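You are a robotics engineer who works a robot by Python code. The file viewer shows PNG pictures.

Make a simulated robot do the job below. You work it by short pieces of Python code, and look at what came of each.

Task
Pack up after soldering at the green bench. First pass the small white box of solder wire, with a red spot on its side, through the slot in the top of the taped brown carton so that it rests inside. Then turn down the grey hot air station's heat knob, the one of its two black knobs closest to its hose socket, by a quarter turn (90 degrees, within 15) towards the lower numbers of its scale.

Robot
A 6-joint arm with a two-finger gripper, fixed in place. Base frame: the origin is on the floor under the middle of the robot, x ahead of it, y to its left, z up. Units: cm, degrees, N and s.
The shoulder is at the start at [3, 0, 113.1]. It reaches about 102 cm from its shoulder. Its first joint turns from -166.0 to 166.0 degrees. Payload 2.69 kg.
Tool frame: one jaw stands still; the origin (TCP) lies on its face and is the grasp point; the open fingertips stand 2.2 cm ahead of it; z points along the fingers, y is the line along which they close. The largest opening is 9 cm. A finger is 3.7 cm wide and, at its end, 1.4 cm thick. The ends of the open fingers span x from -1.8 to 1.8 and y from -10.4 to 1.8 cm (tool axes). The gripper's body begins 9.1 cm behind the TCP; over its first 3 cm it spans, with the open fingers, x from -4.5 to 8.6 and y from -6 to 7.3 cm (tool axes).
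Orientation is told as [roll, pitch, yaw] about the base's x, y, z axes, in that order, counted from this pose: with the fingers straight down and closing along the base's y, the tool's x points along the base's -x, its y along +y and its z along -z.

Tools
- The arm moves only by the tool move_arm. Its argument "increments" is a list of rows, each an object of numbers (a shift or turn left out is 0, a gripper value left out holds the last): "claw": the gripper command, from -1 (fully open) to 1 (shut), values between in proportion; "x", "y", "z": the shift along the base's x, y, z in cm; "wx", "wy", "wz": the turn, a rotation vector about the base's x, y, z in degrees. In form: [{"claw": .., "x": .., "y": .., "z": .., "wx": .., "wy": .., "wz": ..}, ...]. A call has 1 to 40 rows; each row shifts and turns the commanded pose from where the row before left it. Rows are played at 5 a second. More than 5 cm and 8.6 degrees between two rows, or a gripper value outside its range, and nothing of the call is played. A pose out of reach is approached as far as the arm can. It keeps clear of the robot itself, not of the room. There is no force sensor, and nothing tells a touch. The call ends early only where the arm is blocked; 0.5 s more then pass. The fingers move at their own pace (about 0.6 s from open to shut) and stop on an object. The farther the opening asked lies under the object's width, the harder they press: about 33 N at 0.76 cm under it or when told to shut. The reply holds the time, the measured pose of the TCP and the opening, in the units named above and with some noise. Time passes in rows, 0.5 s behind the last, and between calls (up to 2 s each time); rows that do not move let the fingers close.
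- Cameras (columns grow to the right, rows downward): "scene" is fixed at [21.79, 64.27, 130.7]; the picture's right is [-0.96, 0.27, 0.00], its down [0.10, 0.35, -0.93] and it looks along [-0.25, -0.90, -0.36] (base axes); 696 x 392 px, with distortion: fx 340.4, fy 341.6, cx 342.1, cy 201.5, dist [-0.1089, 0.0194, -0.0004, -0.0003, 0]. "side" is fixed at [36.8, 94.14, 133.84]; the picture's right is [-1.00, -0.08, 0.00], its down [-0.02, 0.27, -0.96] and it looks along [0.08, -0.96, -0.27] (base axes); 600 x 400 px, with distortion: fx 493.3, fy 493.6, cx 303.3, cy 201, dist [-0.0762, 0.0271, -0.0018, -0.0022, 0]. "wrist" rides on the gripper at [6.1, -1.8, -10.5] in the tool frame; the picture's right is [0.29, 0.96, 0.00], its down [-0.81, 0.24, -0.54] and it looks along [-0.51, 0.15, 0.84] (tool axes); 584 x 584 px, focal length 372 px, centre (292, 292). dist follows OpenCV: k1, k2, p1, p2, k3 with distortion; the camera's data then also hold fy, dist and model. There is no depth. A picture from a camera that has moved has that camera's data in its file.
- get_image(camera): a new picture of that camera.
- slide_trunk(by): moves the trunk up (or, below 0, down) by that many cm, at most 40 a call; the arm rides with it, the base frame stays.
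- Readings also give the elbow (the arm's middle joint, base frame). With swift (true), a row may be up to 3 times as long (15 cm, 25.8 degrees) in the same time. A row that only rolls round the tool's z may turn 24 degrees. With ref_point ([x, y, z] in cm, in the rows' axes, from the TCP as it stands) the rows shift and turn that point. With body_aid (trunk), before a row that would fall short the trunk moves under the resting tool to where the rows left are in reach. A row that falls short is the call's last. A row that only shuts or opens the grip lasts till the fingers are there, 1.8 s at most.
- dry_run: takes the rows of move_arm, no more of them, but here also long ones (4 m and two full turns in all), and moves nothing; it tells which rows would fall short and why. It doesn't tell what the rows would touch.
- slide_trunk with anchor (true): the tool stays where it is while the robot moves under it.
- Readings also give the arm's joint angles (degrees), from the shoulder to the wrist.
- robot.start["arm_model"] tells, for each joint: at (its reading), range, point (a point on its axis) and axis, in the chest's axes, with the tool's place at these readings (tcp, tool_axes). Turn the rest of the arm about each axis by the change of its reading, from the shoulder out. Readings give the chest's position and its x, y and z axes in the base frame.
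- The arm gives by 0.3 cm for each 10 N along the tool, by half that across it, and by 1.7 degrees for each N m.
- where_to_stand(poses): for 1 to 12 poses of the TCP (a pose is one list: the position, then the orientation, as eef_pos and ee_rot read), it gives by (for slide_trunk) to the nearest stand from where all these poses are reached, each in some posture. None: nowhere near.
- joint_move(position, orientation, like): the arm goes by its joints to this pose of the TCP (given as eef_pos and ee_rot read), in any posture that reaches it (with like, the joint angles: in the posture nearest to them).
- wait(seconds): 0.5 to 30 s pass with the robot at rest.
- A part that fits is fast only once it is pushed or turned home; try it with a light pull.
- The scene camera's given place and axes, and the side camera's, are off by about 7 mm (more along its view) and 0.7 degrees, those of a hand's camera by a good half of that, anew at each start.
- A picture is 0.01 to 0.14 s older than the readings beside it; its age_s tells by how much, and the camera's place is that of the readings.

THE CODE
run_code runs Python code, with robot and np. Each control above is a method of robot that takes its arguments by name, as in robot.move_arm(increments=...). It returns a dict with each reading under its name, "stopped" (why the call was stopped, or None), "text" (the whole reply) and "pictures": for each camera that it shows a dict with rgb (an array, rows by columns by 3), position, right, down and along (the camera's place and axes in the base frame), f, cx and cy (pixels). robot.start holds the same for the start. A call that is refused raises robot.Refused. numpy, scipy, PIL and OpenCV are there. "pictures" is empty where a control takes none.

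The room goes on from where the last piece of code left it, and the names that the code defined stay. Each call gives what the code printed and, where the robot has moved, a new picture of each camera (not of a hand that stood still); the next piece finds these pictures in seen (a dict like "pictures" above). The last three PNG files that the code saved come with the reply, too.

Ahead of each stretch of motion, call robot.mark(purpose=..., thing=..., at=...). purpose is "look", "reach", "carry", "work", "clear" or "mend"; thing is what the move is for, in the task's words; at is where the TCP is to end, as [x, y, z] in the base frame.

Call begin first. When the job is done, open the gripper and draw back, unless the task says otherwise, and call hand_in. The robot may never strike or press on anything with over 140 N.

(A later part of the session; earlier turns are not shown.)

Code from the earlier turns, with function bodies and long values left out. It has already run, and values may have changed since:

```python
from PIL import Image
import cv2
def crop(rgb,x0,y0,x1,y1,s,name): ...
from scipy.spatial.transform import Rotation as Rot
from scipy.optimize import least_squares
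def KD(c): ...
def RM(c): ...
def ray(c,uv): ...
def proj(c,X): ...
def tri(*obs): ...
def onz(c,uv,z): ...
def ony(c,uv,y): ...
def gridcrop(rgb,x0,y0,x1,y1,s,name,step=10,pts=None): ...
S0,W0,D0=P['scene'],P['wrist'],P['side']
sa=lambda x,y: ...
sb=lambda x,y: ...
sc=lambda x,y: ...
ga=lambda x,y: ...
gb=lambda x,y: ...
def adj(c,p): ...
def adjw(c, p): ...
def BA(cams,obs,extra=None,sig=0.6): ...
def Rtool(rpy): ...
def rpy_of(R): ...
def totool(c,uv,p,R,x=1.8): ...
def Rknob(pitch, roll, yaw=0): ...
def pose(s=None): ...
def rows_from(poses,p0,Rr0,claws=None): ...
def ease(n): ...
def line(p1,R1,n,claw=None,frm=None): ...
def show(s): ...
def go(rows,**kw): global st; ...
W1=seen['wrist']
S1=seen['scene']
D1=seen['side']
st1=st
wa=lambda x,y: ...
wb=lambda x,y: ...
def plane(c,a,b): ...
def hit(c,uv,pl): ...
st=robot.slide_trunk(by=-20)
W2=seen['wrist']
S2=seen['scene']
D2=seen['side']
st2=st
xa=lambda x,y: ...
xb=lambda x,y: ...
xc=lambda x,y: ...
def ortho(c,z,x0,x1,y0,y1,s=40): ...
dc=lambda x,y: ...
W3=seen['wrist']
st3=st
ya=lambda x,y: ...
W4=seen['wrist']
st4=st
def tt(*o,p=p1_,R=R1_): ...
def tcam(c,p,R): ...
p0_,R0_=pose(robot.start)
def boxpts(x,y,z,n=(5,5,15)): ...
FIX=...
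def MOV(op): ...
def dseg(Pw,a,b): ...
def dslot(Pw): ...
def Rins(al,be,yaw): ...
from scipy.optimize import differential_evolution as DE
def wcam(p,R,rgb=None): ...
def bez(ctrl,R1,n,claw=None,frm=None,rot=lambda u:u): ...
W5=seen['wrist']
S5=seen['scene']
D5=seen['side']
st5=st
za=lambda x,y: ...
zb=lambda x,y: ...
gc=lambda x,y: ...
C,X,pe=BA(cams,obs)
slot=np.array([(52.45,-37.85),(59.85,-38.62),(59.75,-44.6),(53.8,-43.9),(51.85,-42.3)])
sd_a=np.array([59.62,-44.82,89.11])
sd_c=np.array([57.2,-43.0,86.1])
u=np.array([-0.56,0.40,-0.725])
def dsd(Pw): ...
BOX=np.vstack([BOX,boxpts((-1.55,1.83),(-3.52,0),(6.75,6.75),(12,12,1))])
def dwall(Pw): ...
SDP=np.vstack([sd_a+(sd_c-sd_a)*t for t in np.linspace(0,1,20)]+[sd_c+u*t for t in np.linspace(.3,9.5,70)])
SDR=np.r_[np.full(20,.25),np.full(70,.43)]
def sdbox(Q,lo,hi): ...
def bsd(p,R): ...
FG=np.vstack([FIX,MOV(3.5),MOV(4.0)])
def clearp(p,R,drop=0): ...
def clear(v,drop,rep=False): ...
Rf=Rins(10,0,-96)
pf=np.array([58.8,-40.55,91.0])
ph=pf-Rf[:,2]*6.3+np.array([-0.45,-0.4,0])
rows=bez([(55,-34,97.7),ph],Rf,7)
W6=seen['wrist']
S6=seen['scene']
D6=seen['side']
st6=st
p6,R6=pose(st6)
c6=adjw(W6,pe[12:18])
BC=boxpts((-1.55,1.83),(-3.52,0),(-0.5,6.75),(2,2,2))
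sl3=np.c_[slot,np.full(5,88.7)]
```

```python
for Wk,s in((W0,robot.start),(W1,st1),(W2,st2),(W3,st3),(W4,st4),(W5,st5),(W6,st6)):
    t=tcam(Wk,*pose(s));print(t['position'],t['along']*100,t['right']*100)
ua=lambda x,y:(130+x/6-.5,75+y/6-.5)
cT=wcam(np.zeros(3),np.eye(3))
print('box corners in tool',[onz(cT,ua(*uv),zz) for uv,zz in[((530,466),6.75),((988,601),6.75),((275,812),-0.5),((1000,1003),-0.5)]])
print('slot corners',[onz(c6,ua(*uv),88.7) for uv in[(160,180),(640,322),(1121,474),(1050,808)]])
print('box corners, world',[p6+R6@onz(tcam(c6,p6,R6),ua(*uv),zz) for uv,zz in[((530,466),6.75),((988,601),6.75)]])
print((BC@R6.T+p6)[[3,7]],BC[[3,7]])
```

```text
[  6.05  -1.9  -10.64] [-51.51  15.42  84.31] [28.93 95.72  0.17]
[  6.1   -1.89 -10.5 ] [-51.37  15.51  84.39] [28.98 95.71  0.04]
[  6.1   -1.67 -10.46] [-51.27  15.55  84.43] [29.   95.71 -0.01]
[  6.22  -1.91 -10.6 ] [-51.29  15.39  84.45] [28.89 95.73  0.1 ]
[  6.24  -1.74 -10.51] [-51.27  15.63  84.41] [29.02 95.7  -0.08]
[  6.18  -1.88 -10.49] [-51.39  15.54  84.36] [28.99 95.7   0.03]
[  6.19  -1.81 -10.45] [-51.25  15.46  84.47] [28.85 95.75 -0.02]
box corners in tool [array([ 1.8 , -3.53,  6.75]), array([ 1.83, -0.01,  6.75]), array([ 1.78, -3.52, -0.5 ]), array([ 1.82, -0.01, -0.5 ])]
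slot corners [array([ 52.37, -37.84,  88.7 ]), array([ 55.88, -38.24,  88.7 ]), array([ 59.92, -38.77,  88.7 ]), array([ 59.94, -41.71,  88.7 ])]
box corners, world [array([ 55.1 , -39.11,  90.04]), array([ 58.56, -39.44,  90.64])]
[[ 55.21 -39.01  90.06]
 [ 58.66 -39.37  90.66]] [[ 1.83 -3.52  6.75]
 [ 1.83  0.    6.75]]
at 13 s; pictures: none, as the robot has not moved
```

```python
dl=np.array([1.8,0.52,-6.0]); s=np.diff(np.r_[0,ease(7)])
rows=[dict(x=dl[0]*k,y=dl[1]*k,z=dl[2]*k) for k in s]
robot.mark(purpose='carry',thing='small white box of solder wire',at=(p6+dl).round(2).tolist())
go(rows)
```

```text
{'stopped': None, 'time_s': 15.0, 'eef_pos': [59.07, -40.5, 91.21], 'ee_rot': [9.8, 0.5, -95.8], 'finger_gap': 3.49, 'joint angles': [37.8, 38.7, 0.0, 68.7, 6.4, 64.5, 55.6], 'elbow': [25.37, -17.37, 122.54], 'trunk travel left (down, up)': [0.0, 54.0]}
at 15 s; pictures: scene, wrist, side
```

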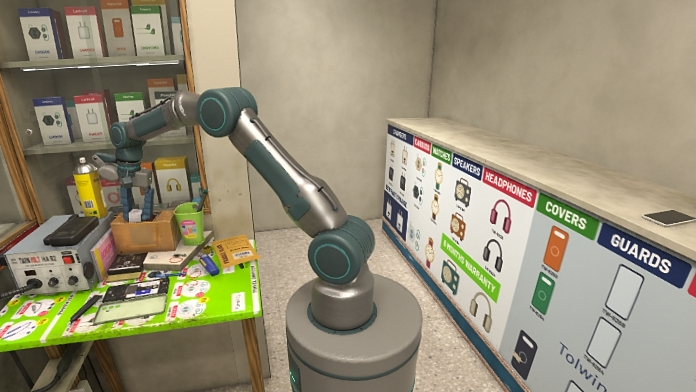

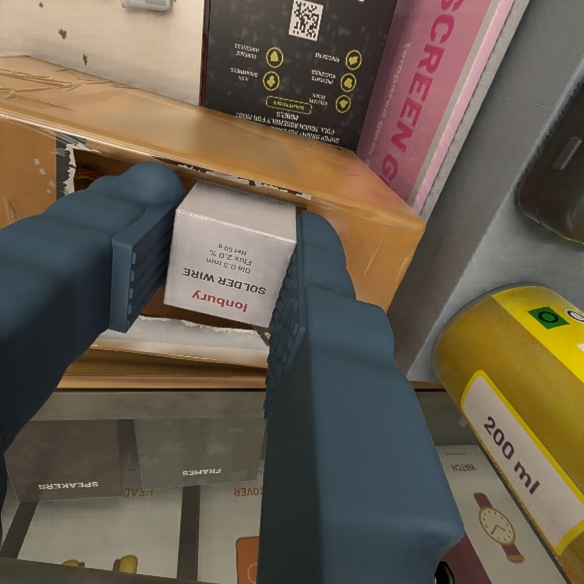

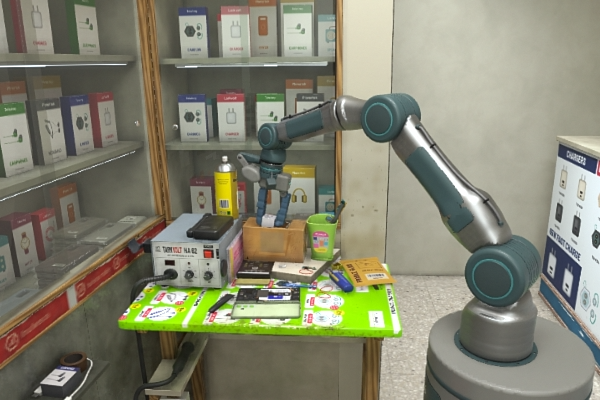

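```python
W7=seen['wrist'];st7=st
robot.mark(purpose='clear',thing='small white box of solder wire',at=st['eef_pos'])
go([dict(claw=0.03),dict()])
gridcrop(seen['wrist']['rgb'],50,120,360,430,3.5,'a.png',step=20)
gridcrop(seen['side']['rgb'],205,150,345,290,7,'b.png')
```

```text
{'stopped': None, 'time_s': 15.8, 'eef_pos': [58.93, -40.39, 91.24], 'ee_rot': [9.8, 0.6, -95.7], 'finger_gap': 4.37, 'joint angles': [37.9, 38.7, 0.0, 68.7, 6.4, 64.6, 55.6], 'elbow': [25.31, -17.32, 122.32], 'trunk travel left (down, up)': [0.0, 54.0]}
at 16 s; pictures: scene, wrist, side, a.png, b.png
```

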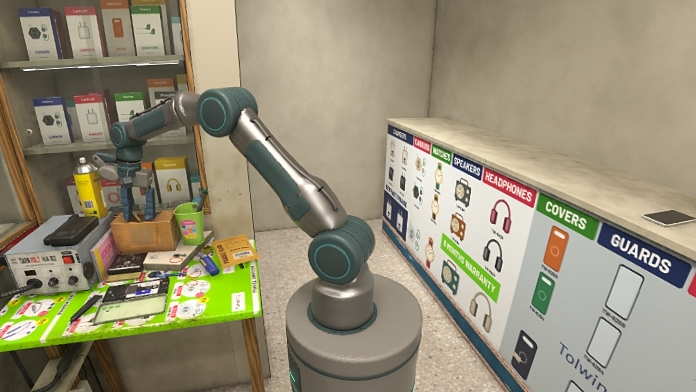

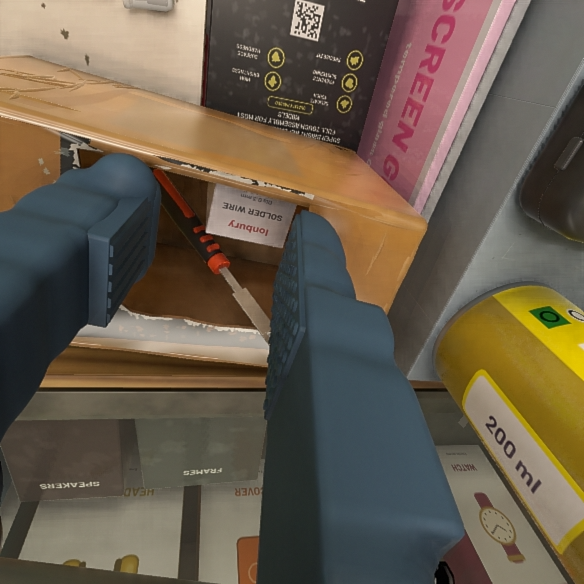

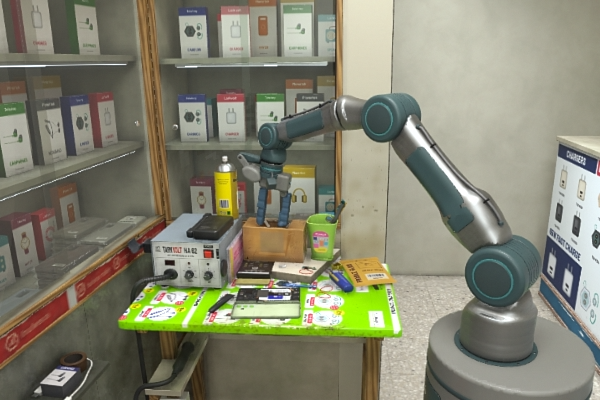

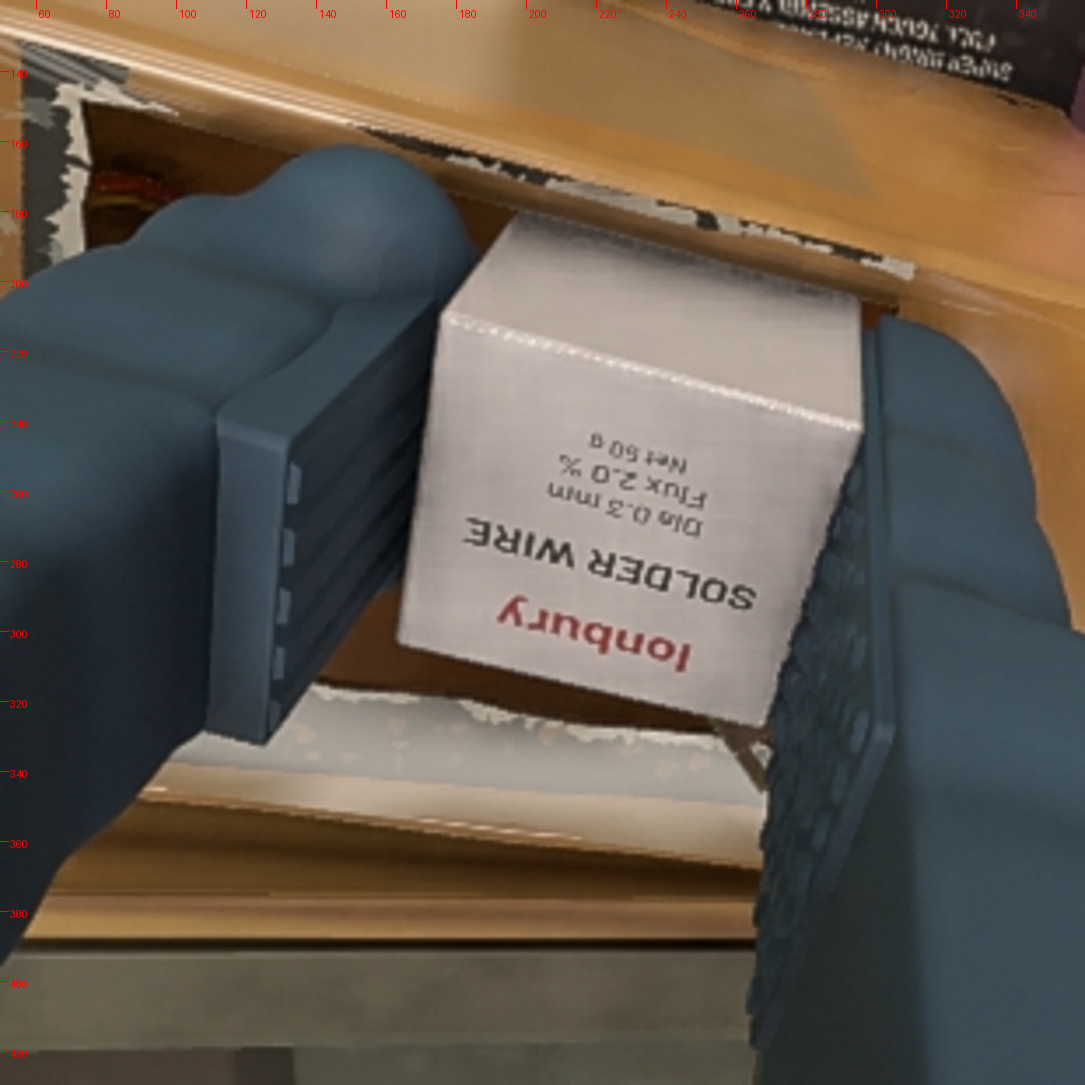

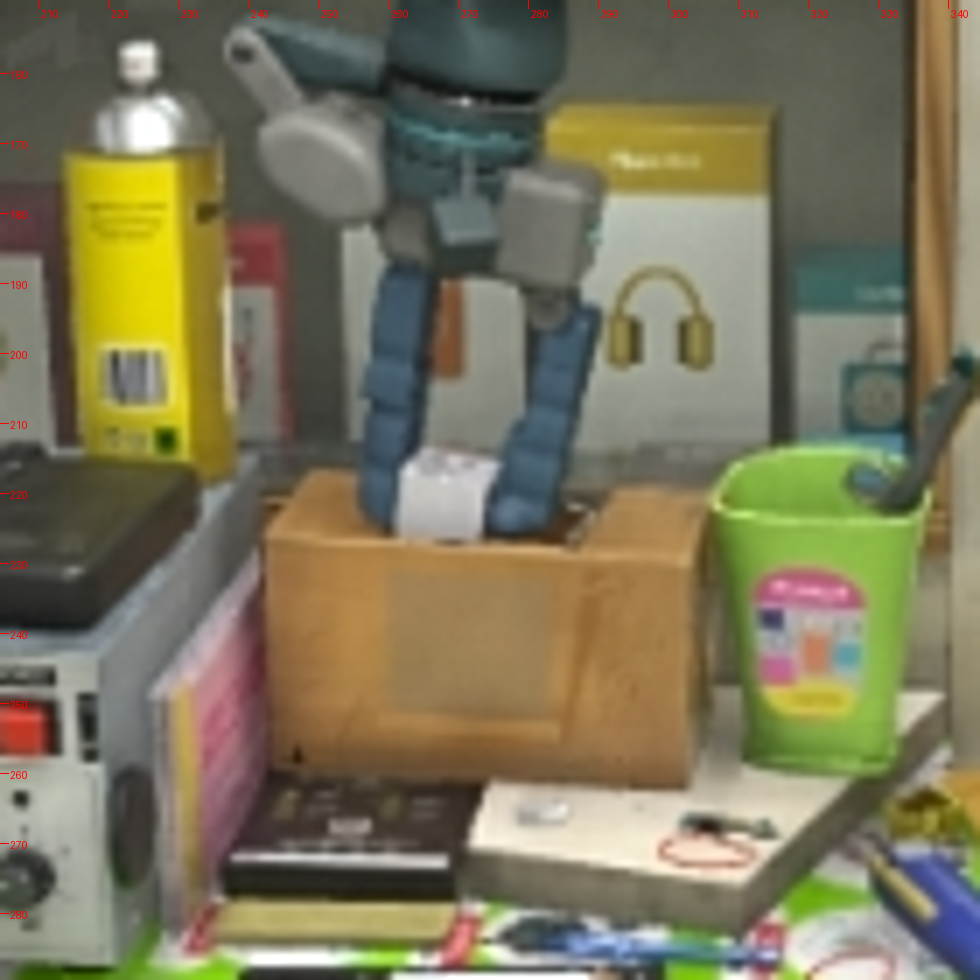

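```python
W8=seen['wrist'];st8=st;p8,R8=pose(st8);c8=adjw(W8,pe[12:18])
gridcrop(W8['rgb'],130,140,330,360,5,'a.png',pts=proj(c8,np.vstack([sl3,[sd_c+u*t for t in range(-4,10)]])))
for z in (85.5,86,86.5): print(z,onz(c8,(206,231),z),onz(c8,(283,248),z))
print('edge W0',[onz(C['W0'],uv,76.1) for uv in[(156,20),(146,150),(135,290),(128,362)]])
print('edge W2',[onz(C['W2'],uv,76.1) for uv in[(378,10),(470,245),(548,455)]])
T6=tcam(C['D'],p6,R6);T0=tcam(C['D'],p0_,R0_)
def orthoT(c,ax,val,a0,a1,z0,z1,s=30):
    aa=np.arange(a0,a1,1/s);zz=np.arange(z0,z1,1/s);A,Z=np.meshgrid(aa,zz)
    G=np.stack([np.full_like(A,val),A,Z] if ax==0 else [A,np.full_like(A,val),Z],-1)
    uv=proj(c,G.reshape(-1,3)).reshape(len(zz),len(aa),2).astype(np.float32)
    im=cv2.remap(c['rgb'],uv[...,0],uv[...,1],cv2.INTER_CUBIC).copy()
    for x in range(a0,a1+1):
        if x%2==0: cv2.putText(im,str(x),(int((x-a0)*s)-8,12),0,.4,(255,255,0))
        for y in range(z0,z1+1): cv2.circle(im,(int((x-a0)*s),int((y-z0)*s)),1,(255,0,0) if x and y else (255,255,0),-1)
    for y in range(z0,z1+1): cv2.putText(im,str(y),(0,int((y-z0)*s)+4),0,.4,(255,255,0))
    return im
T6['rgb']=D6['rgb'];T0['rgb']=D0['rgb']
Image.fromarray(np.hstack([orthoT(T6,0,0,-9,12,-29,4),orthoT(T0,1,2,-8,11,-29,4)])).save('b.png')
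gridcrop(W0['rgb'],0,230,150,400,6,'c.png')
```

```text
85.5 [ 56.43 -41.59  85.5 ] [ 60.1  -42.07  85.5 ]
86 [ 56.42 -41.36  86.  ] [ 59.98 -41.82  86.  ]
86.5 [ 56.42 -41.12  86.5 ] [ 59.86 -41.58  86.5 ]
edge W0 [array([35.65, -4.83, 76.1 ]), array([49.1, -4.7, 76.1]), array([70.2 , -4.54, 76.1 ]), array([85.54, -4.64, 76.1 ])]
edge W2 [array([35.46, -5.25, 76.1 ]), array([53.68, -5.11, 76.1 ]), array([86.91, -5.31, 76.1 ])]
at 16 s; pictures: a.png, b.png, c.png
```

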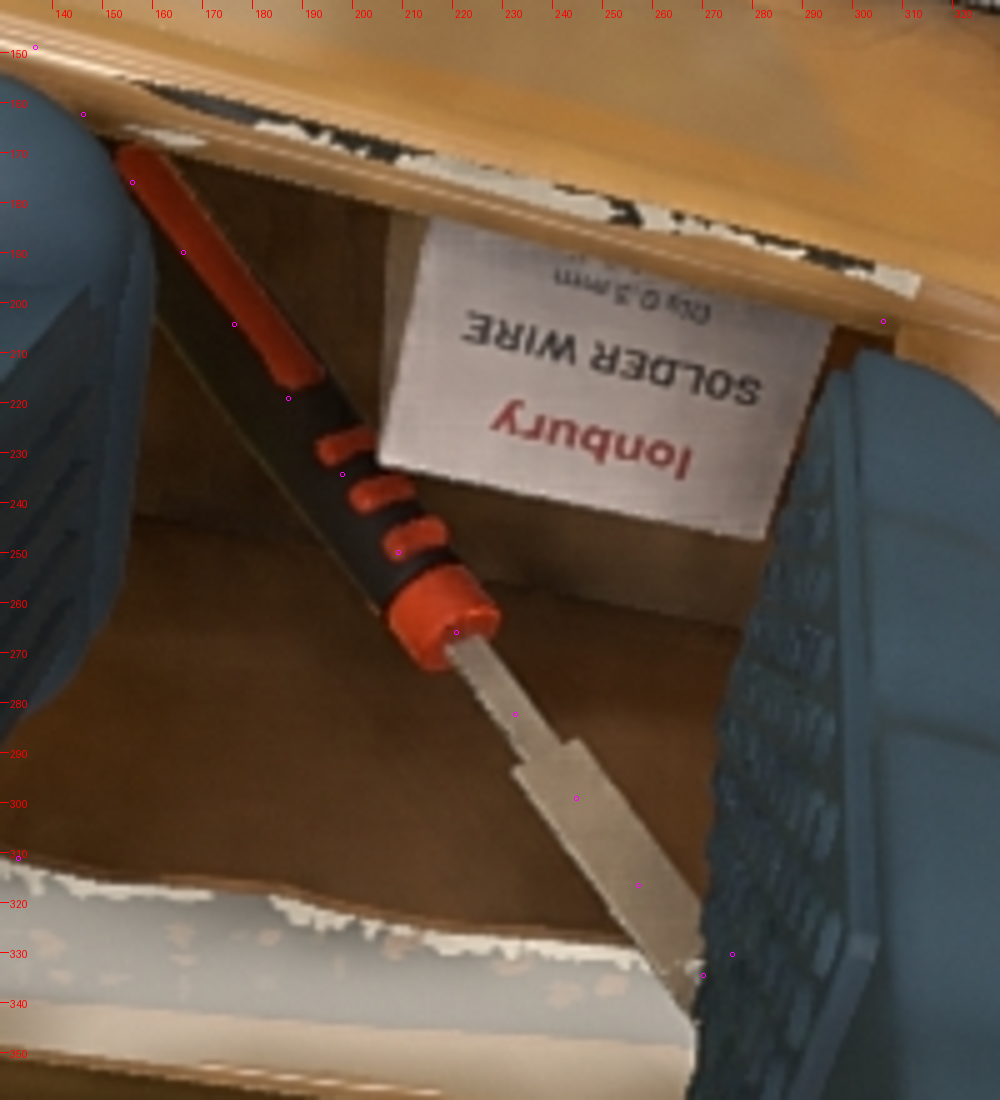

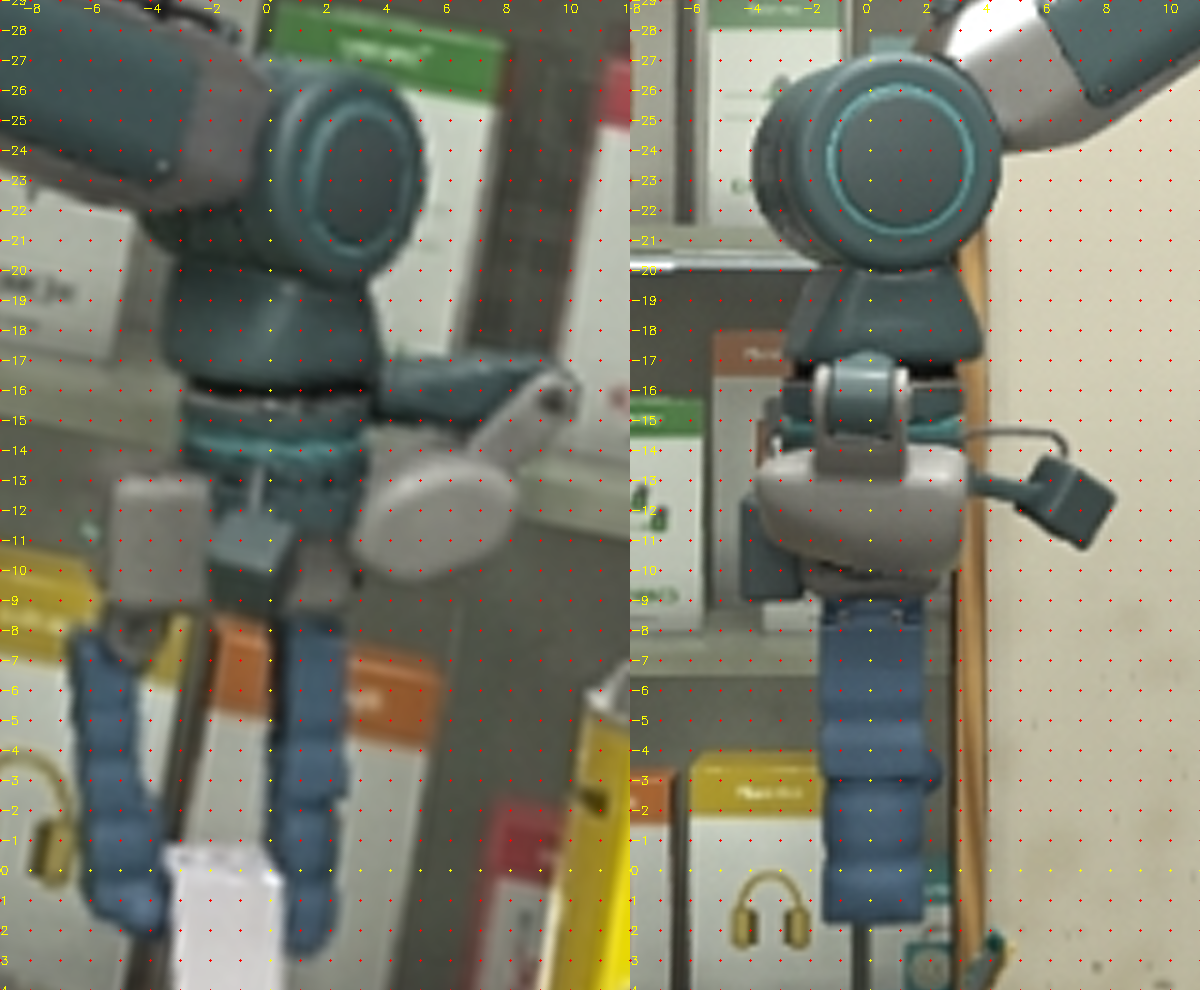

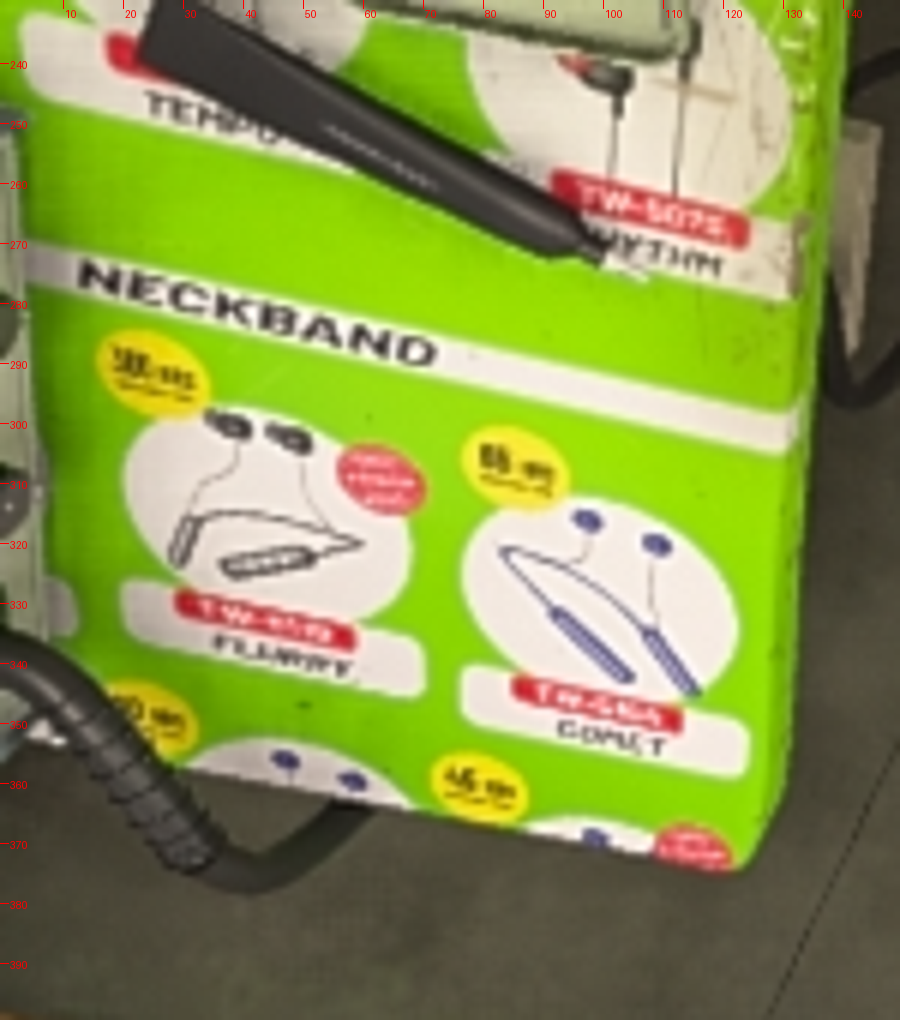

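```python
im=ortho(C['W5'],80.86,66,84,-25,-16,60)
Image.fromarray(im).save('a.png')
def orthoY(c,y,x0,x1,z0,z1,s=50):
    xs=np.arange(x1,x0,-1/s);zs=np.arange(z1,z0,-1/s);A,Z=np.meshgrid(xs,zs);G=np.stack([A,y-0.05*(A-76.2),Z],-1)
    uv=proj(c,G.reshape(-1,3)).reshape(len(zs),len(xs),2).astype(np.float32)
    im=cv2.remap(c['rgb'],uv[...,0],uv[...,1],cv2.INTER_CUBIC).copy()
    for x in range(x0,x1+1):
        cv2.putText(im,str(x),(int((x1-x)*s)-8,12),0,.4,(255,0,0))
        for z in range(z0,z1+1): cv2.circle(im,(int((x1-x)*s),int((z1-z)*s)),1,(255,0,0),-1)
    for z in range(z0,z1+1): cv2.putText(im,str(z),(0,int((z1-z)*s)+4),0,.4,(255,0,0))
    return im
# average the fixed cameras' frames to lower the grain
Dav=dict(C['D']);Dav['rgb']=np.mean([k['rgb'].astype(float) for k in(D0,D1,D2,D5,D6)],0).astype(np.uint8)
Sav=dict(C['S']);Sav['rgb']=np.mean([k['rgb'].astype(float) for k in(S0,S1,S2,S5,S6)],0).astype(np.uint8)
Image.fromarray(np.vstack([orthoY(Dav,-22.55,66,88,76,86),orthoY(Sav,-22.55,66,88,76,86)])).save('b.png')
gridcrop(W8['rgb'],40,140,200,340,6,'c.png')
print(C['W5']['position'])
```

```text
[ 47.21 -21.97 107.37]
at 16 s; pictures: a.png, b.png, c.png
```

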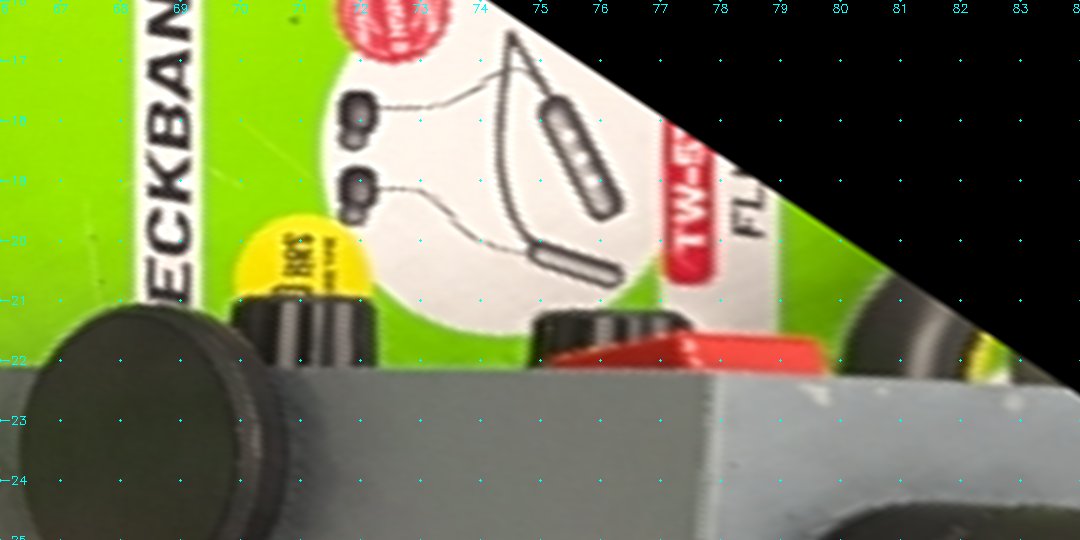

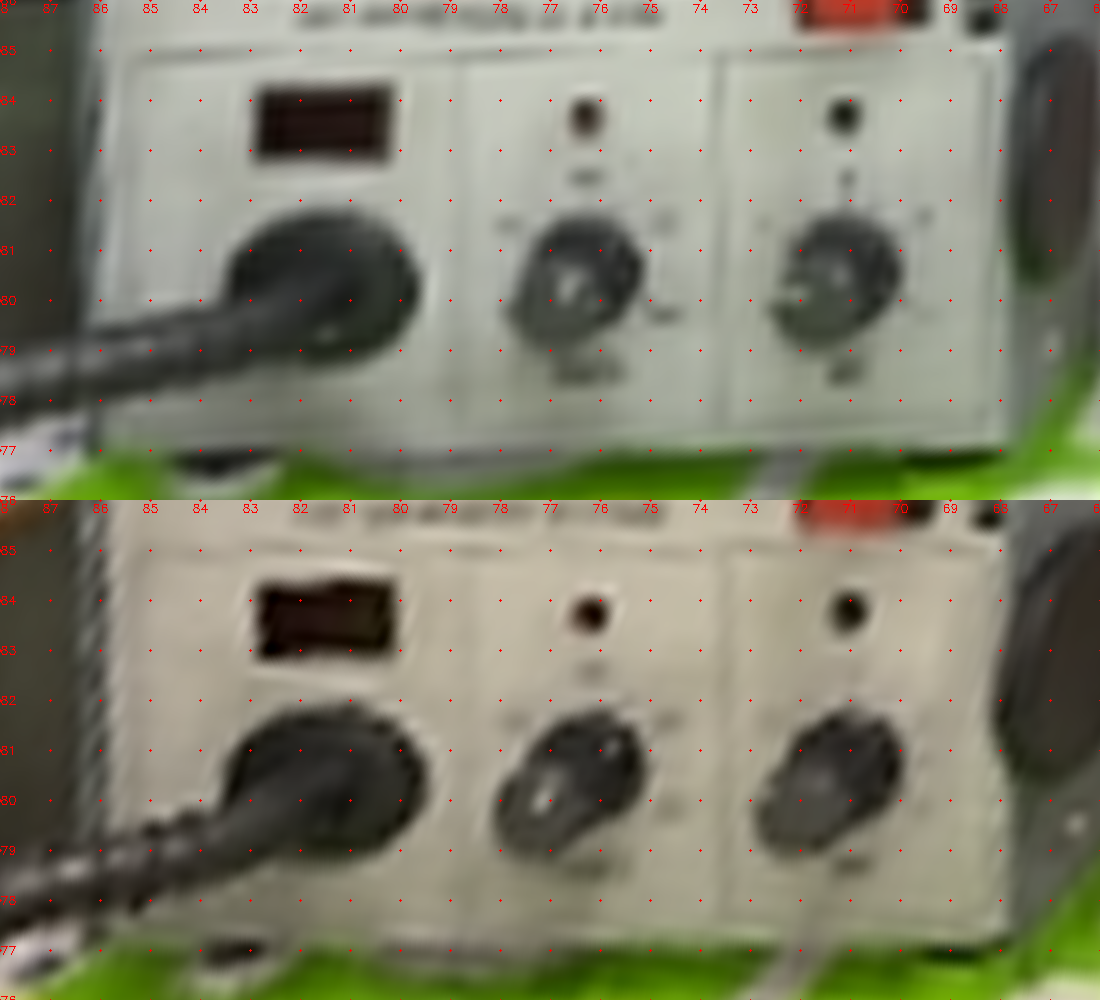

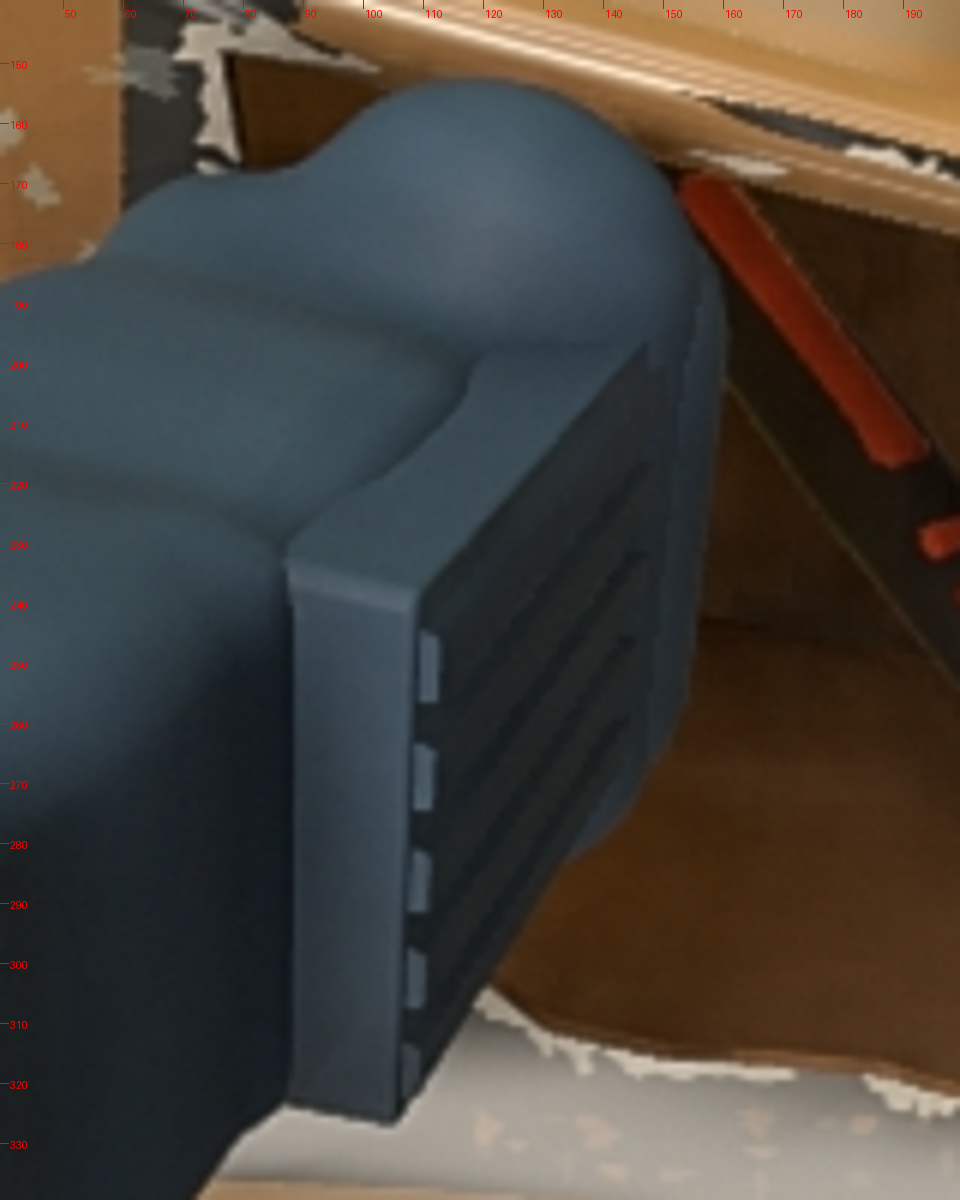

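```python
KB=np.array([76.25,-22.58,80.6]); aout=np.array([0.05,1,0]);aout/=np.linalg.norm(aout);L=1.38;rk=0.97
def Kframe():
    e3=-aout;e1=np.array([0,0,1.]);e1=e1-e3*(e1@e3);e1/=np.linalg.norm(e1);return np.c_[e1,np.cross(e3,e1),e3]
def sph(c,r,n=60):
    i=np.arange(n)+.5;ph=np.arccos(1-2*i/n);th=np.pi*(1+5**.5)*i
    return np.array(c)+r*np.c_[np.cos(th)*np.sin(ph),np.sin(th)*np.sin(ph),np.cos(ph)]
def jaw(op):
    g=np.vstack([sph((s*1.05,-4.5,0.7),1.0,120) for s in(-1,0,1)]+[boxpts((-1.8,1.8),(-6.0,-3.8),(-2.5,0),(3,2,4)),boxpts((-1.8,1.8),(-6.35,-4.5),(-8.2,-2.5),(3,2,6)),np.array([[0,-4.5,0.7]])])
    a=np.arcsin((op-3.5)/8.7);q=g[:,1:]-[-4.5,-8];g=g.copy()
    g[:,1]=-4.5+q[:,0]*np.cos(a)-q[:,1]*np.sin(a);g[:,2]=-8+q[:,0]*np.sin(a)+q[:,1]*np.cos(a);return g
FIXF=np.vstack([boxpts((-1.65,1.65),(0.05,.5),(2.15,2.15),(5,2,1)),boxpts((-1.8,1.8),(0,1.45),(-3.3,1.3),(3,2,5)),boxpts((-1.8,1.8),(0,0.9),(1.9,1.9),(3,2,1)),boxpts((-1.8,1.8),(0,2),(-9,-3.3),(3,2,5))])
th=np.linspace(0,2*np.pi,16,endpoint=False)
BODY=np.vstack([boxpts((-2.5,2.5),(-5.5,2.5),(-13.5,-9.1),(2,3,2)),boxpts((-4.5,-2),(-4.5,0.5),(-12.5,-9.1),(2,2,2)),
  np.array([(-3.9,7.3,-13.3),(-3.9,5,-13.3),(-3.2,7,-12),(-3.2,4,-11.6),(-1,6.3,-10.7),(-1,3.5,-10.4),(3.2,3,-10.6),(3.2,5.5,-10.3),(3.2,7.5,-12.5),(0,7.6,-12.5),(3.2,7,-14)]),
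  boxpts((-1.6,1.4),(8.5,10.2),(-16.6,-15),(2,2,2)),boxpts((5.4,8.6),(-3.3,-.3),(-13.6,-10),(2,2,2)),
  np.vstack([np.c_[3.7*np.cos(th),3.7*np.sin(th),np.full(16,z)] for z in(-13,-17,-20)]),sph((0,0,-23.8),5.6,60)])
SH=np.array([3.0,0.1,93.2])
def Rk(phi,tau,m): return Kframe()@Rot.from_euler('ZYX',[phi,-tau,m],degrees=True).as_matrix()
def kpose(phi,tau,m,gx,gap=0.08,op=2.0):
    # fixed pad's tip touches the knob's side, its nearest corner 'gap' from the panel; bulb point gx lies on the knob's centre plane
    Rl=Rot.from_euler('YX',[-tau,m],degrees=True).as_matrix()
    J=jaw(op);bc=J[-1].copy();bc[0]=gx
    F=FIXF@Rl.T; t=np.zeros(3)
    t[2]=-gap-max(F[:,2].max(),(J@Rl.T)[:,2].max())
    t[0]=-(Rl@bc)[0]
    ln=np.c_[np.full(40,gx),np.zeros(40),np.linspace(-1,2.1,40)]@Rl.T+t
    ln=ln[ln[:,2]>-L]; t[1]=rk-(ln[:,1].min() if len(ln) else 0)
    depth=(Rl@bc+t)[2]+L
    Rz=Kframe()@Rot.from_euler('z',phi,degrees=True).as_matrix()
    return KB+Rz@t,Rz@Rl,depth
def obst(Pw):
    q=(Pw-KB)@Kframe()   # up, right, in
    tab=np.where(Pw[:,1]<-5,Pw[:,2]-76.1,np.hypot(Pw[:,1]+5,np.maximum(Pw[:,2]-76.1,0))).min()
    sock=sdbox(np.c_[np.hypot(q[:,0]+.3,q[:,1]+5.25),q[:,2],0*q[:,0]],(-1.9,-0.9,-1),(1.9,1,1)).min()
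    air=sdbox(np.c_[np.hypot(q[:,0],q[:,1]-5.15),q[:,2],0*q[:,0]],(-1.05,-1.4,-1),(1.05,1,1)).min()
    hp=np.array([(81.5,-22.5,80.4),(81.7,-20.6,80.4),(83,-19,80.3),(86,-18,80),(90,-17.5,79)])
    hose=min(dseg(Pw,a,b).min() for a,b in zip(hp[:-1],hp[1:]))-0.65
    return tab,sock,air,hose
def stat(Pw): return sdbox((Pw-KB)@Kframe(),(-4,-10,0),(11.3,8.4,25)).min()
def ev(phi,tau,m,gx,op=2.0):
    p,R,dep=kpose(phi,tau,m,gx);Pw=np.vstack([FIXF,jaw(op),BODY])@R.T+p
    w=p-R[:,2]*23.8
    return np.r_[dep,np.linalg.norm(w-SH),obst(Pw),stat(BODY@R.T+p)]
def stroke(v,ang,rep=False):
    phi0,tau,m,gx=v
    E=np.array([ev(phi0-ang*k,tau,m,gx,op) for k,op in[(0,2.8),(.25,2),(.5,2),(.75,2),(1,2.5)]])
    pen=max(0,E[:,1].max()-77.4)+max(0,0.7-E[:,2].min())+max(0,0.2-E[:,3:6].min())+max(0,0.8-E[:,6].min())+0.1*max(0,abs(m)-15)
    return E if rep else -(min(E[0,0],0.4)-3*pen)
for ang in (90,45):
  for nm,b in[('cam up, low tilt',[(-30,120),(0,40),(-20,15),(0,1.05)]),('cam up, steep',[(-30,120),(40,80),(-20,15),(0,1.05)]),('flipped',[(150,300),(-85,-25),(-20,15),(-1.05,0)])]:
    r=DE(stroke,b,args=(ang,),seed=1,maxiter=25,popsize=8,tol=1e-3,polish=False)
    E=stroke(r.x,ang,True);print(ang,nm,r.x,'depth %.2f reach %.1f'%(E[0,0],E[:,1].max()),E[:,2:].min(0))
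```

```text
90 cam up, low tilt [ 0.56  5.8  11.13  0.09] depth -1.07 reach 77.1 [ 0.71  0.87  0.89  1.2  10.59]
90 cam up, steep [36.28 40.3  14.45  0.7 ] depth -1.15 reach 81.4 [0.29 1.28 1.04 1.4  4.71]
90 flipped [270.75 -43.74   5.02  -1.04] depth -0.48 reach 77.4 [-0.06  0.84  0.63  1.11  6.21]
45 cam up, low tilt [ 75.42  33.21 -14.82   0.67] depth 0.10 reach 72.6 [0.75 0.2  1.47 0.21 5.42]
45 cam up, steep [ 70.35  50.37 -14.97   1.05] depth 0.31 reach 71.7 [1.58 0.2  1.26 0.59 1.72]
45 flipped [213.57 -55.49 -10.91  -1.02] depth 0.23 reach 75.0 [0.74 0.81 0.06 2.01 3.5 ]
at 16 s; pictures: none, as the robot has not moved
```

```python
AM=robot.start['arm_model']
def FK(q,s=None):
    s=s or st;T=np.eye(4);pts=[]
    for i in range(7):
        a=np.array(AM['axis'][i]);pt=np.array(AM['point'][i]);pts.append((T@np.r_[pt,1])[:3])
        if not a.any(): continue
        Rm=Rot.from_rotvec(a/np.linalg.norm(a)*np.radians(q[i]-AM['at'][i])).as_matrix();M=np.eye(4);M[:3,:3]=Rm;M[:3,3]=pt-Rm@pt;T=T@M
    Cx=np.array(s['chest axes']).T;cp=np.array(s['chest position'])
    return cp+Cx@(T@np.r_[AM['tcp'],1])[:3],Cx@T[:3,:3]@np.array(AM['tool_axes']).T,cp+np.array(pts)@Cx.T
print(FK(st['joint angles'])[0],st['eef_pos'],rpy_of(FK(st['joint angles'])[1]))
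def IK(p,R,q0):
    idx=[0,1,3,4,5,6]
    def full(x): q=np.zeros(7);q[idx]=x;return q
    def r(x):
        a,b,_=FK(full(x));return np.r_[a-p,Rot.from_matrix(b@R.T).as_rotvec()*30]
    s=least_squares(r,np.array(q0,float)[idx]);return full(s.x),np.abs(s.fun).max()
def stroke2(v,rep=False):
    phi0,t0,t1,m,gx=v
    E=np.array([ev(phi0-92*k,t0+(t1-t0)*k,m,gx,op) for k,op in[(0,3.0),(.25,2),(.5,2),(.75,2),(1,2.6)]])
    pen=max(0,E[:,1].max()-76.8)+max(0,1.0-E[:,2].min())+max(0,0.4-E[:,3:6].min())+max(0,1-E[:,6].min())
    return E if rep else -(min(E[:,0].min(),0.35)-3*pen-0.01*abs(m)-0.01*abs(t1-t0))
for b0 in[(80,110),(110,130),(130,160)]:
    r=DE(stroke2,[b0,(-40,40),(-10,45),(-35,0),(-1.05,1.05)],seed=1,maxiter=40,popsize=8,tol=1e-3,polish=False)
    print(r.x,r.fun);print(stroke2(r.x,True))
q=[20,60,0,40,80,80,100]
for phi in (0,45,90,135):
    p,R,_=kpose(phi,22*np.cos(np.radians(phi)),-22*np.sin(np.radians(phi)),0)
    q,e=IK(p,R,q);print(phi,p,q,e,FK(q)[2][3])
```

```text
[ 58.76 -40.59  91.2 ] [58.93, -40.39, 91.24] [  9.87   0.73 -95.79]
[109.9   -2.91  42.14 -21.04   0.2 ] 0.9257142678639083
[[ 0.24 73.23  1.    0.98  2.14  2.24  9.12]
 [ 0.19 71.84  1.6   1.59  2.5   2.85  8.9 ]
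 [ 0.02 71.08  1.88  0.99  1.79  2.03  7.74]
 [-0.12 72.74  2.09  0.66  1.31  1.2   5.95]
 [-0.26 76.78  2.38  0.45  1.07  0.66  4.16]]
[128.63  12.66  36.19 -31.9    0.92] 0.3290489847042932
[[ 0.28 63.58  1.13  1.42  1.97  1.83  7.47]
 [ 0.27 65.35  1.35  1.49  2.76  2.03  7.14]
 [ 0.26 67.53  1.41  0.97  2.72  1.97  6.1 ]
 [ 0.24 71.22  1.19  0.8   1.94  1.49  4.89]
 [ 0.23 76.32  1.55  0.43  1.    0.42  4.28]]
[140.51  -1.78  15.44 -27.88   0.07] 0.40830589108350146
[[ 0.27 66.65  1.25  1.16  0.4   1.99  8.4 ]
 [ 0.26 68.62  1.91  1.26  1.55  2.27  8.38]
 [ 0.2  70.96  2.41  1.66  2.46  2.81  8.22]
 [ 0.13 73.83  2.19  1.28  2.01  2.45  8.02]
 [ 0.04 76.63  1.42  0.42  1.11  1.49  7.8 ]]
0 [ 75.42 -19.84  80.81] [ -1.93  67.56   0.    52.04 111.37 -83.28 119.34] 1.1151684020660468e-09 [ 42.05   1.01 104.82]
45 [ 75.7  -19.9   80.43] [ -1.89  68.87   0.    49.98 111.5  -83.93 161.55] 8.729870160095743e-10 [ 42.31   0.99 103.93]
90 [ 76.39 -19.85  80.18] [ -1.9   70.17   0.    47.54 111.56 -83.95 207.56] 1.7102408378377731e-10 [ 42.55   1.01 103.04]
135 [ 77.06 -19.97  80.43] [ -1.82  71.16   0.    45.09 111.36 -84.12 253.26] 1.1046097370126517e-09 [ 42.72   0.96 102.35]
at 16 s; pictures: none, as the robot has not moved
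```

```python
def fdep(phi,tau,m,gx):
    p,R,_=kpose(phi,tau,m,gx);Kf=Kframe()@Rot.from_euler('z',phi,degrees=True).as_matrix()
    e=(np.c_[np.linspace(-1.65,1.65,60),np.zeros(60),np.full(60,2.1)]@R.T+p-KB)@Kf
    i=np.argmin(np.abs(e[:,0]));return e[i,2]+L
def prof(v,k):
    phi0,t0,t1,m0,mm,m1,gx=v
    return phi0-92*k,t0+(t1-t0)*k,m0*(1-k)+m1*k+(mm-(m0+m1)/2)*4*k*(1-k),gx
def stroke3(v,rep=False):
    E=np.array([np.r_[ev(*prof(v,k),op),fdep(*prof(v,k))] for k,op in[(0,2.8),(.25,2),(.5,2),(.75,2),(1,2.6)]])
    pen=max(0,E[:,1].max()-76.8)+max(0,1.0-E[:,2].min())+max(0,0.4-E[:,3:6].min())+max(0,1-E[:,6].min())+max(0,0.6-E[:,7].min())
    return E if rep else -(min(E[:,0].min(),0.25)-3*pen-0.02*(abs(v[3]-v[4])+abs(v[5]-v[4]))-0.008*abs(v[2]-v[1]))
for b0 in[(100,125),(125,155)]:
    r=DE(stroke3,[b0,(-25,25),(0,45),(-32,-10),(-32,-10),(-32,-5),(-.5,1.05)],seed=2,maxiter=70,popsize=7,tol=1e-3,polish=False)
    print(r.x,r.fun);print(stroke3(r.x,True))
```

```text
[124.18  -5.67  28.99 -19.44 -20.16  -8.13   0.45] 0.809645485036085
[[ 0.16 72.85  1.03  0.42  1.59  1.51  9.18  0.6 ]
 [ 0.27 72.3   1.    0.97  2.55  2.24  9.08  0.6 ]
 [ 0.19 71.92  1.56  1.16  2.58  2.34  8.82  0.6 ]
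 [ 0.1  71.31  1.46  0.55  1.77  1.53  7.91  0.81]
 [-0.27 70.5   1.49  0.41  1.42  0.64  6.9   0.96]]
[140.41 -14.86  12.06 -18.09 -19.93 -17.77  -0.07] 0.42366038973617964
[[ 0.07 73.17  1.79  0.77  0.33  1.73  8.61  0.61]
 [ 0.17 74.17  1.04  1.    1.44  2.17  9.06  0.62]
 [ 0.28 74.63  1.    1.62  2.34  2.89  9.28  0.69]
 [ 0.2  74.88  1.    1.32  1.98  2.5   9.2   0.65]
 [ 0.08 75.29  1.75  0.34  1.15  1.5   9.02  0.63]]
at 16 s; pictures: none, as the robot has not moved
```

```python
Rpre=Rk(136,-10,-21)
pk,_,_=kpose(136,-10,-21,0,op=1.55)
ppre=pk+aout*5+np.array([-0.8,0,1.2])
print(pk,ppre,Rot.from_matrix(Rpre@R8.T).magnitude()*57.3)
ALL=np.vstack([FIXF,jaw(4.0),BODY])
def world_clear(p,R):
    Pw=ALL@R.T+p
    return np.array([sdbox(Pw,(27,-50,60),(87,-5,76.1)).min(),sdbox(Pw,(67.5,-48,76),(86.5,-22.2,91.8)).min(),sdbox(Pw,(47,-47.6,76),(65,-36.5,88.7)).min(),
       dseg(Pw,np.array([70.1,-43.5,90]),np.array([70.1,-43.5,104.5])).min()-3.2,sdbox(Pw,(65,-40,76),(68,-23,86.5)).min(),sdbox(Pw,(45,-22,76),(68,-7,77.5)).min(),obst(Pw)[3]])
def poses_of(rows,p,R):
    out=[]
    for r in rows:
        p=p+np.array([r.get(k,0) for k in'xyz']);R=Rot.from_rotvec(np.radians([r.get(k,0) for k in('wx','wy','wz')])).as_matrix()@R;out.append((p,R))
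    return out
rowsA=bez([(57.5,-39.5,102),(60,-14,103),(71,-4,90),ppre],Rpre,28,frm=(p8,R8),rot=lambda u:(u-.13)/.83)
q=st['joint angles']
for i,(r,(p,R)) in enumerate(zip(rowsA,poses_of(rowsA,p8,R8))):
    q,e=IK(p,R,q)
    print(i,p,round(np.linalg.norm([r['wx'],r['wy'],r['wz']]),1),world_clear(p,R).round(1),q.round(0),proj(wcam(p,R),KB)[0].round(0))
print(robot.dry_run(increments=rowsA)['text'])
```

```text
[ 76.88 -20.02  80.44] [ 76.33 -15.02  81.64] 87.19201981498901
0 [ 58.87 -40.33  91.71] 0.0 [13.1  6.8  0.5  2.3  5.9 20.1 27.7] [38. 38.  0. 68.  6. 65. 56.] [ 705. -168.]
1 [ 58.78 -40.16  92.45] 0.0 [13.8  6.9  1.2  2.9  6.4 20.4 27.9] [38. 38.  0. 68.  6. 66. 56.] [ 686. -155.]
2 [ 58.69 -39.78  93.42] 0.0 [14.8  7.   2.2  3.7  7.2 20.7 28.1] [37. 37.  0. 68.  6. 67. 56.] [ 661. -134.]
3 [ 58.62 -39.06  94.54] 0.0 [15.9  7.3  3.3  4.4  8.1 21.  28.3] [37. 36.  0. 68.  6. 68. 57.] [ 630. -106.]
4 [ 58.61 -37.94  95.68] 0.0 [17.   7.6  4.4  5.1  9.  21.  28.3] [36. 35.  0. 69.  6. 68. 58.] [598. -71.]
5 [ 58.71 -36.37  96.75] 1.2 [18.1  8.   5.6  6.1  9.8 20.9 28. ] [34. 33.  0. 70.  4. 68. 59.] [575. -35.]
6 [ 58.92 -34.4   97.64] 4.5 [19.1  8.3  6.7  7.7 10.4 20.8 27.6] [31. 31.  0. 72.  0. 68. 61.] [574.   1.]
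7 [ 59.25 -32.25  98.25] 4.7 [19.8  8.4  8.   9.8 10.7 20.5 27. ] [28. 29.  0. 74. -5. 67. 64.] [569.  37.]
8 [ 59.68 -30.06  98.61] 4.7 [20.1  8.2  9.3 11.3 10.8 19.9 26.3] [25. 28.  0. 75. -9. 67. 66.] [560.  70.]
9 [ 60.2  -27.86  98.74] 4.7 [20.1  7.9 10.6 12.8 10.7 19.3 25.6] [ 21.  27.   0.  77. -14.  67.  69.] [549. 101.]
10 [ 60.81 -25.68  98.68] 4.7 [20.   7.4 12.1 14.4 10.3 18.8 24.9] [ 17.  27.   0.  78. -19.  67.  72.] [535. 129.]
11 [ 61.5  -23.55  98.42] 4.7 [19.7  6.7 13.5 16.   9.8 18.3 24.1] [ 14.  28.   0.  79. -23.  68.  74.] [518. 153.]
12 [ 62.27 -21.46  97.99] 4.7 [19.2  6.2 15.  17.6  9.4 17.8 23.4] [ 10.  28.   0.  79. -28.  69.  77.] [499. 174.]
13 [ 63.14 -19.46  97.39] 4.7 [18.6  5.5 16.3 19.3  9.2 17.2 22.5] [  7.  30.   0.  79. -32.  70.  79.] [479. 191.]
14 [ 64.09 -17.57  96.6 ] 4.7 [17.8  5.1 17.6 20.9  9.3 16.4 21.5] [  4.  31.   0.  79. -36.  71.  81.] [457. 205.]
15 [ 65.14 -15.81  95.64] 4.7 [16.8  5.2 18.8 22.3  9.5 15.4 20.4] [  1.  34.   0.  78. -40.  73.  82.] [435. 215.]
16 [ 66.29 -14.23  94.5 ] 4.7 [15.6  5.8 19.9 23.6  9.7 14.2 19.2] [ -2.  36.   0.  77. -44.  74.  84.] [412. 221.]
17 [ 67.52 -12.89  93.17] 4.7 [14.3  6.8 20.8 24.5  9.8 12.9 17.8] [ -4.  39.   0.  75. -47.  75.  84.] [389. 224.]
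18 [ 68.85 -11.85  91.66] 4.7 [12.8  7.2 21.5 25.2 10.  11.4 16.3] [ -6.  43.   0.  73. -51.  77.  85.] [367. 225.]
19 [ 70.23 -11.2   90.  ] 4.7 [11.2  7.3 21.9 25.6  9.8 10.  14.7] [ -7.  46.   0.  71. -55.  78.  85.] [344. 223.]
20 [ 71.64 -11.    88.24] 4.7 [ 9.4  7.5 22.1 25.7  9.3  8.7 12.9] [ -8.  50.   0.  69. -58.  79.  84.] [323. 219.]
21 [ 72.94 -11.29  86.52] 4.5 [ 7.8  7.3 22.  25.4  8.7  7.9 11. ] [ -8.  54.   0.  67. -62.  79.  84.] [303. 214.]
22 [ 73.99 -11.91  85.08] 4.0 [ 6.3  6.7 21.8 24.9  8.1  7.4  9.2] [ -8.  57.   0.  65. -65.  79.  83.] [288. 209.]
23 [ 74.81 -12.68  83.92] 3.4 [ 5.2  6.  21.4 24.3  7.7  7.2  7.7] [ -8.  59.   0.  64. -68.  79.  82.] [275. 206.]
24 [ 75.42 -13.45  83.03] 2.8 [ 4.3  5.3 20.9 23.7  7.2  5.7  6.5] [ -7.  61.   0.  63. -71.  79.  82.] [265. 204.]
25 [ 75.86 -14.13  82.37] 0.6 [ 3.6  4.6 20.4 23.2  6.7  4.7  5.5] [ -7.  62.   0.  62. -72.  79.  82.] [256. 206.]
26 [ 76.16 -14.67  81.92] 0.0 [ 3.2  4.1 20.  22.8  6.4  4.1  4.9] [ -6.  63.   0.  61. -72.  78.  82.] [248. 209.]
27 [ 76.33 -15.02  81.64] 0.0 [ 2.9  3.7 19.7 22.5  6.2  3.7  4.4] [ -6.  63.   0.  61. -72.  78.  81.] [244. 211.]
every row is in reach
at 16 s; pictures: scene, wrist, side
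```

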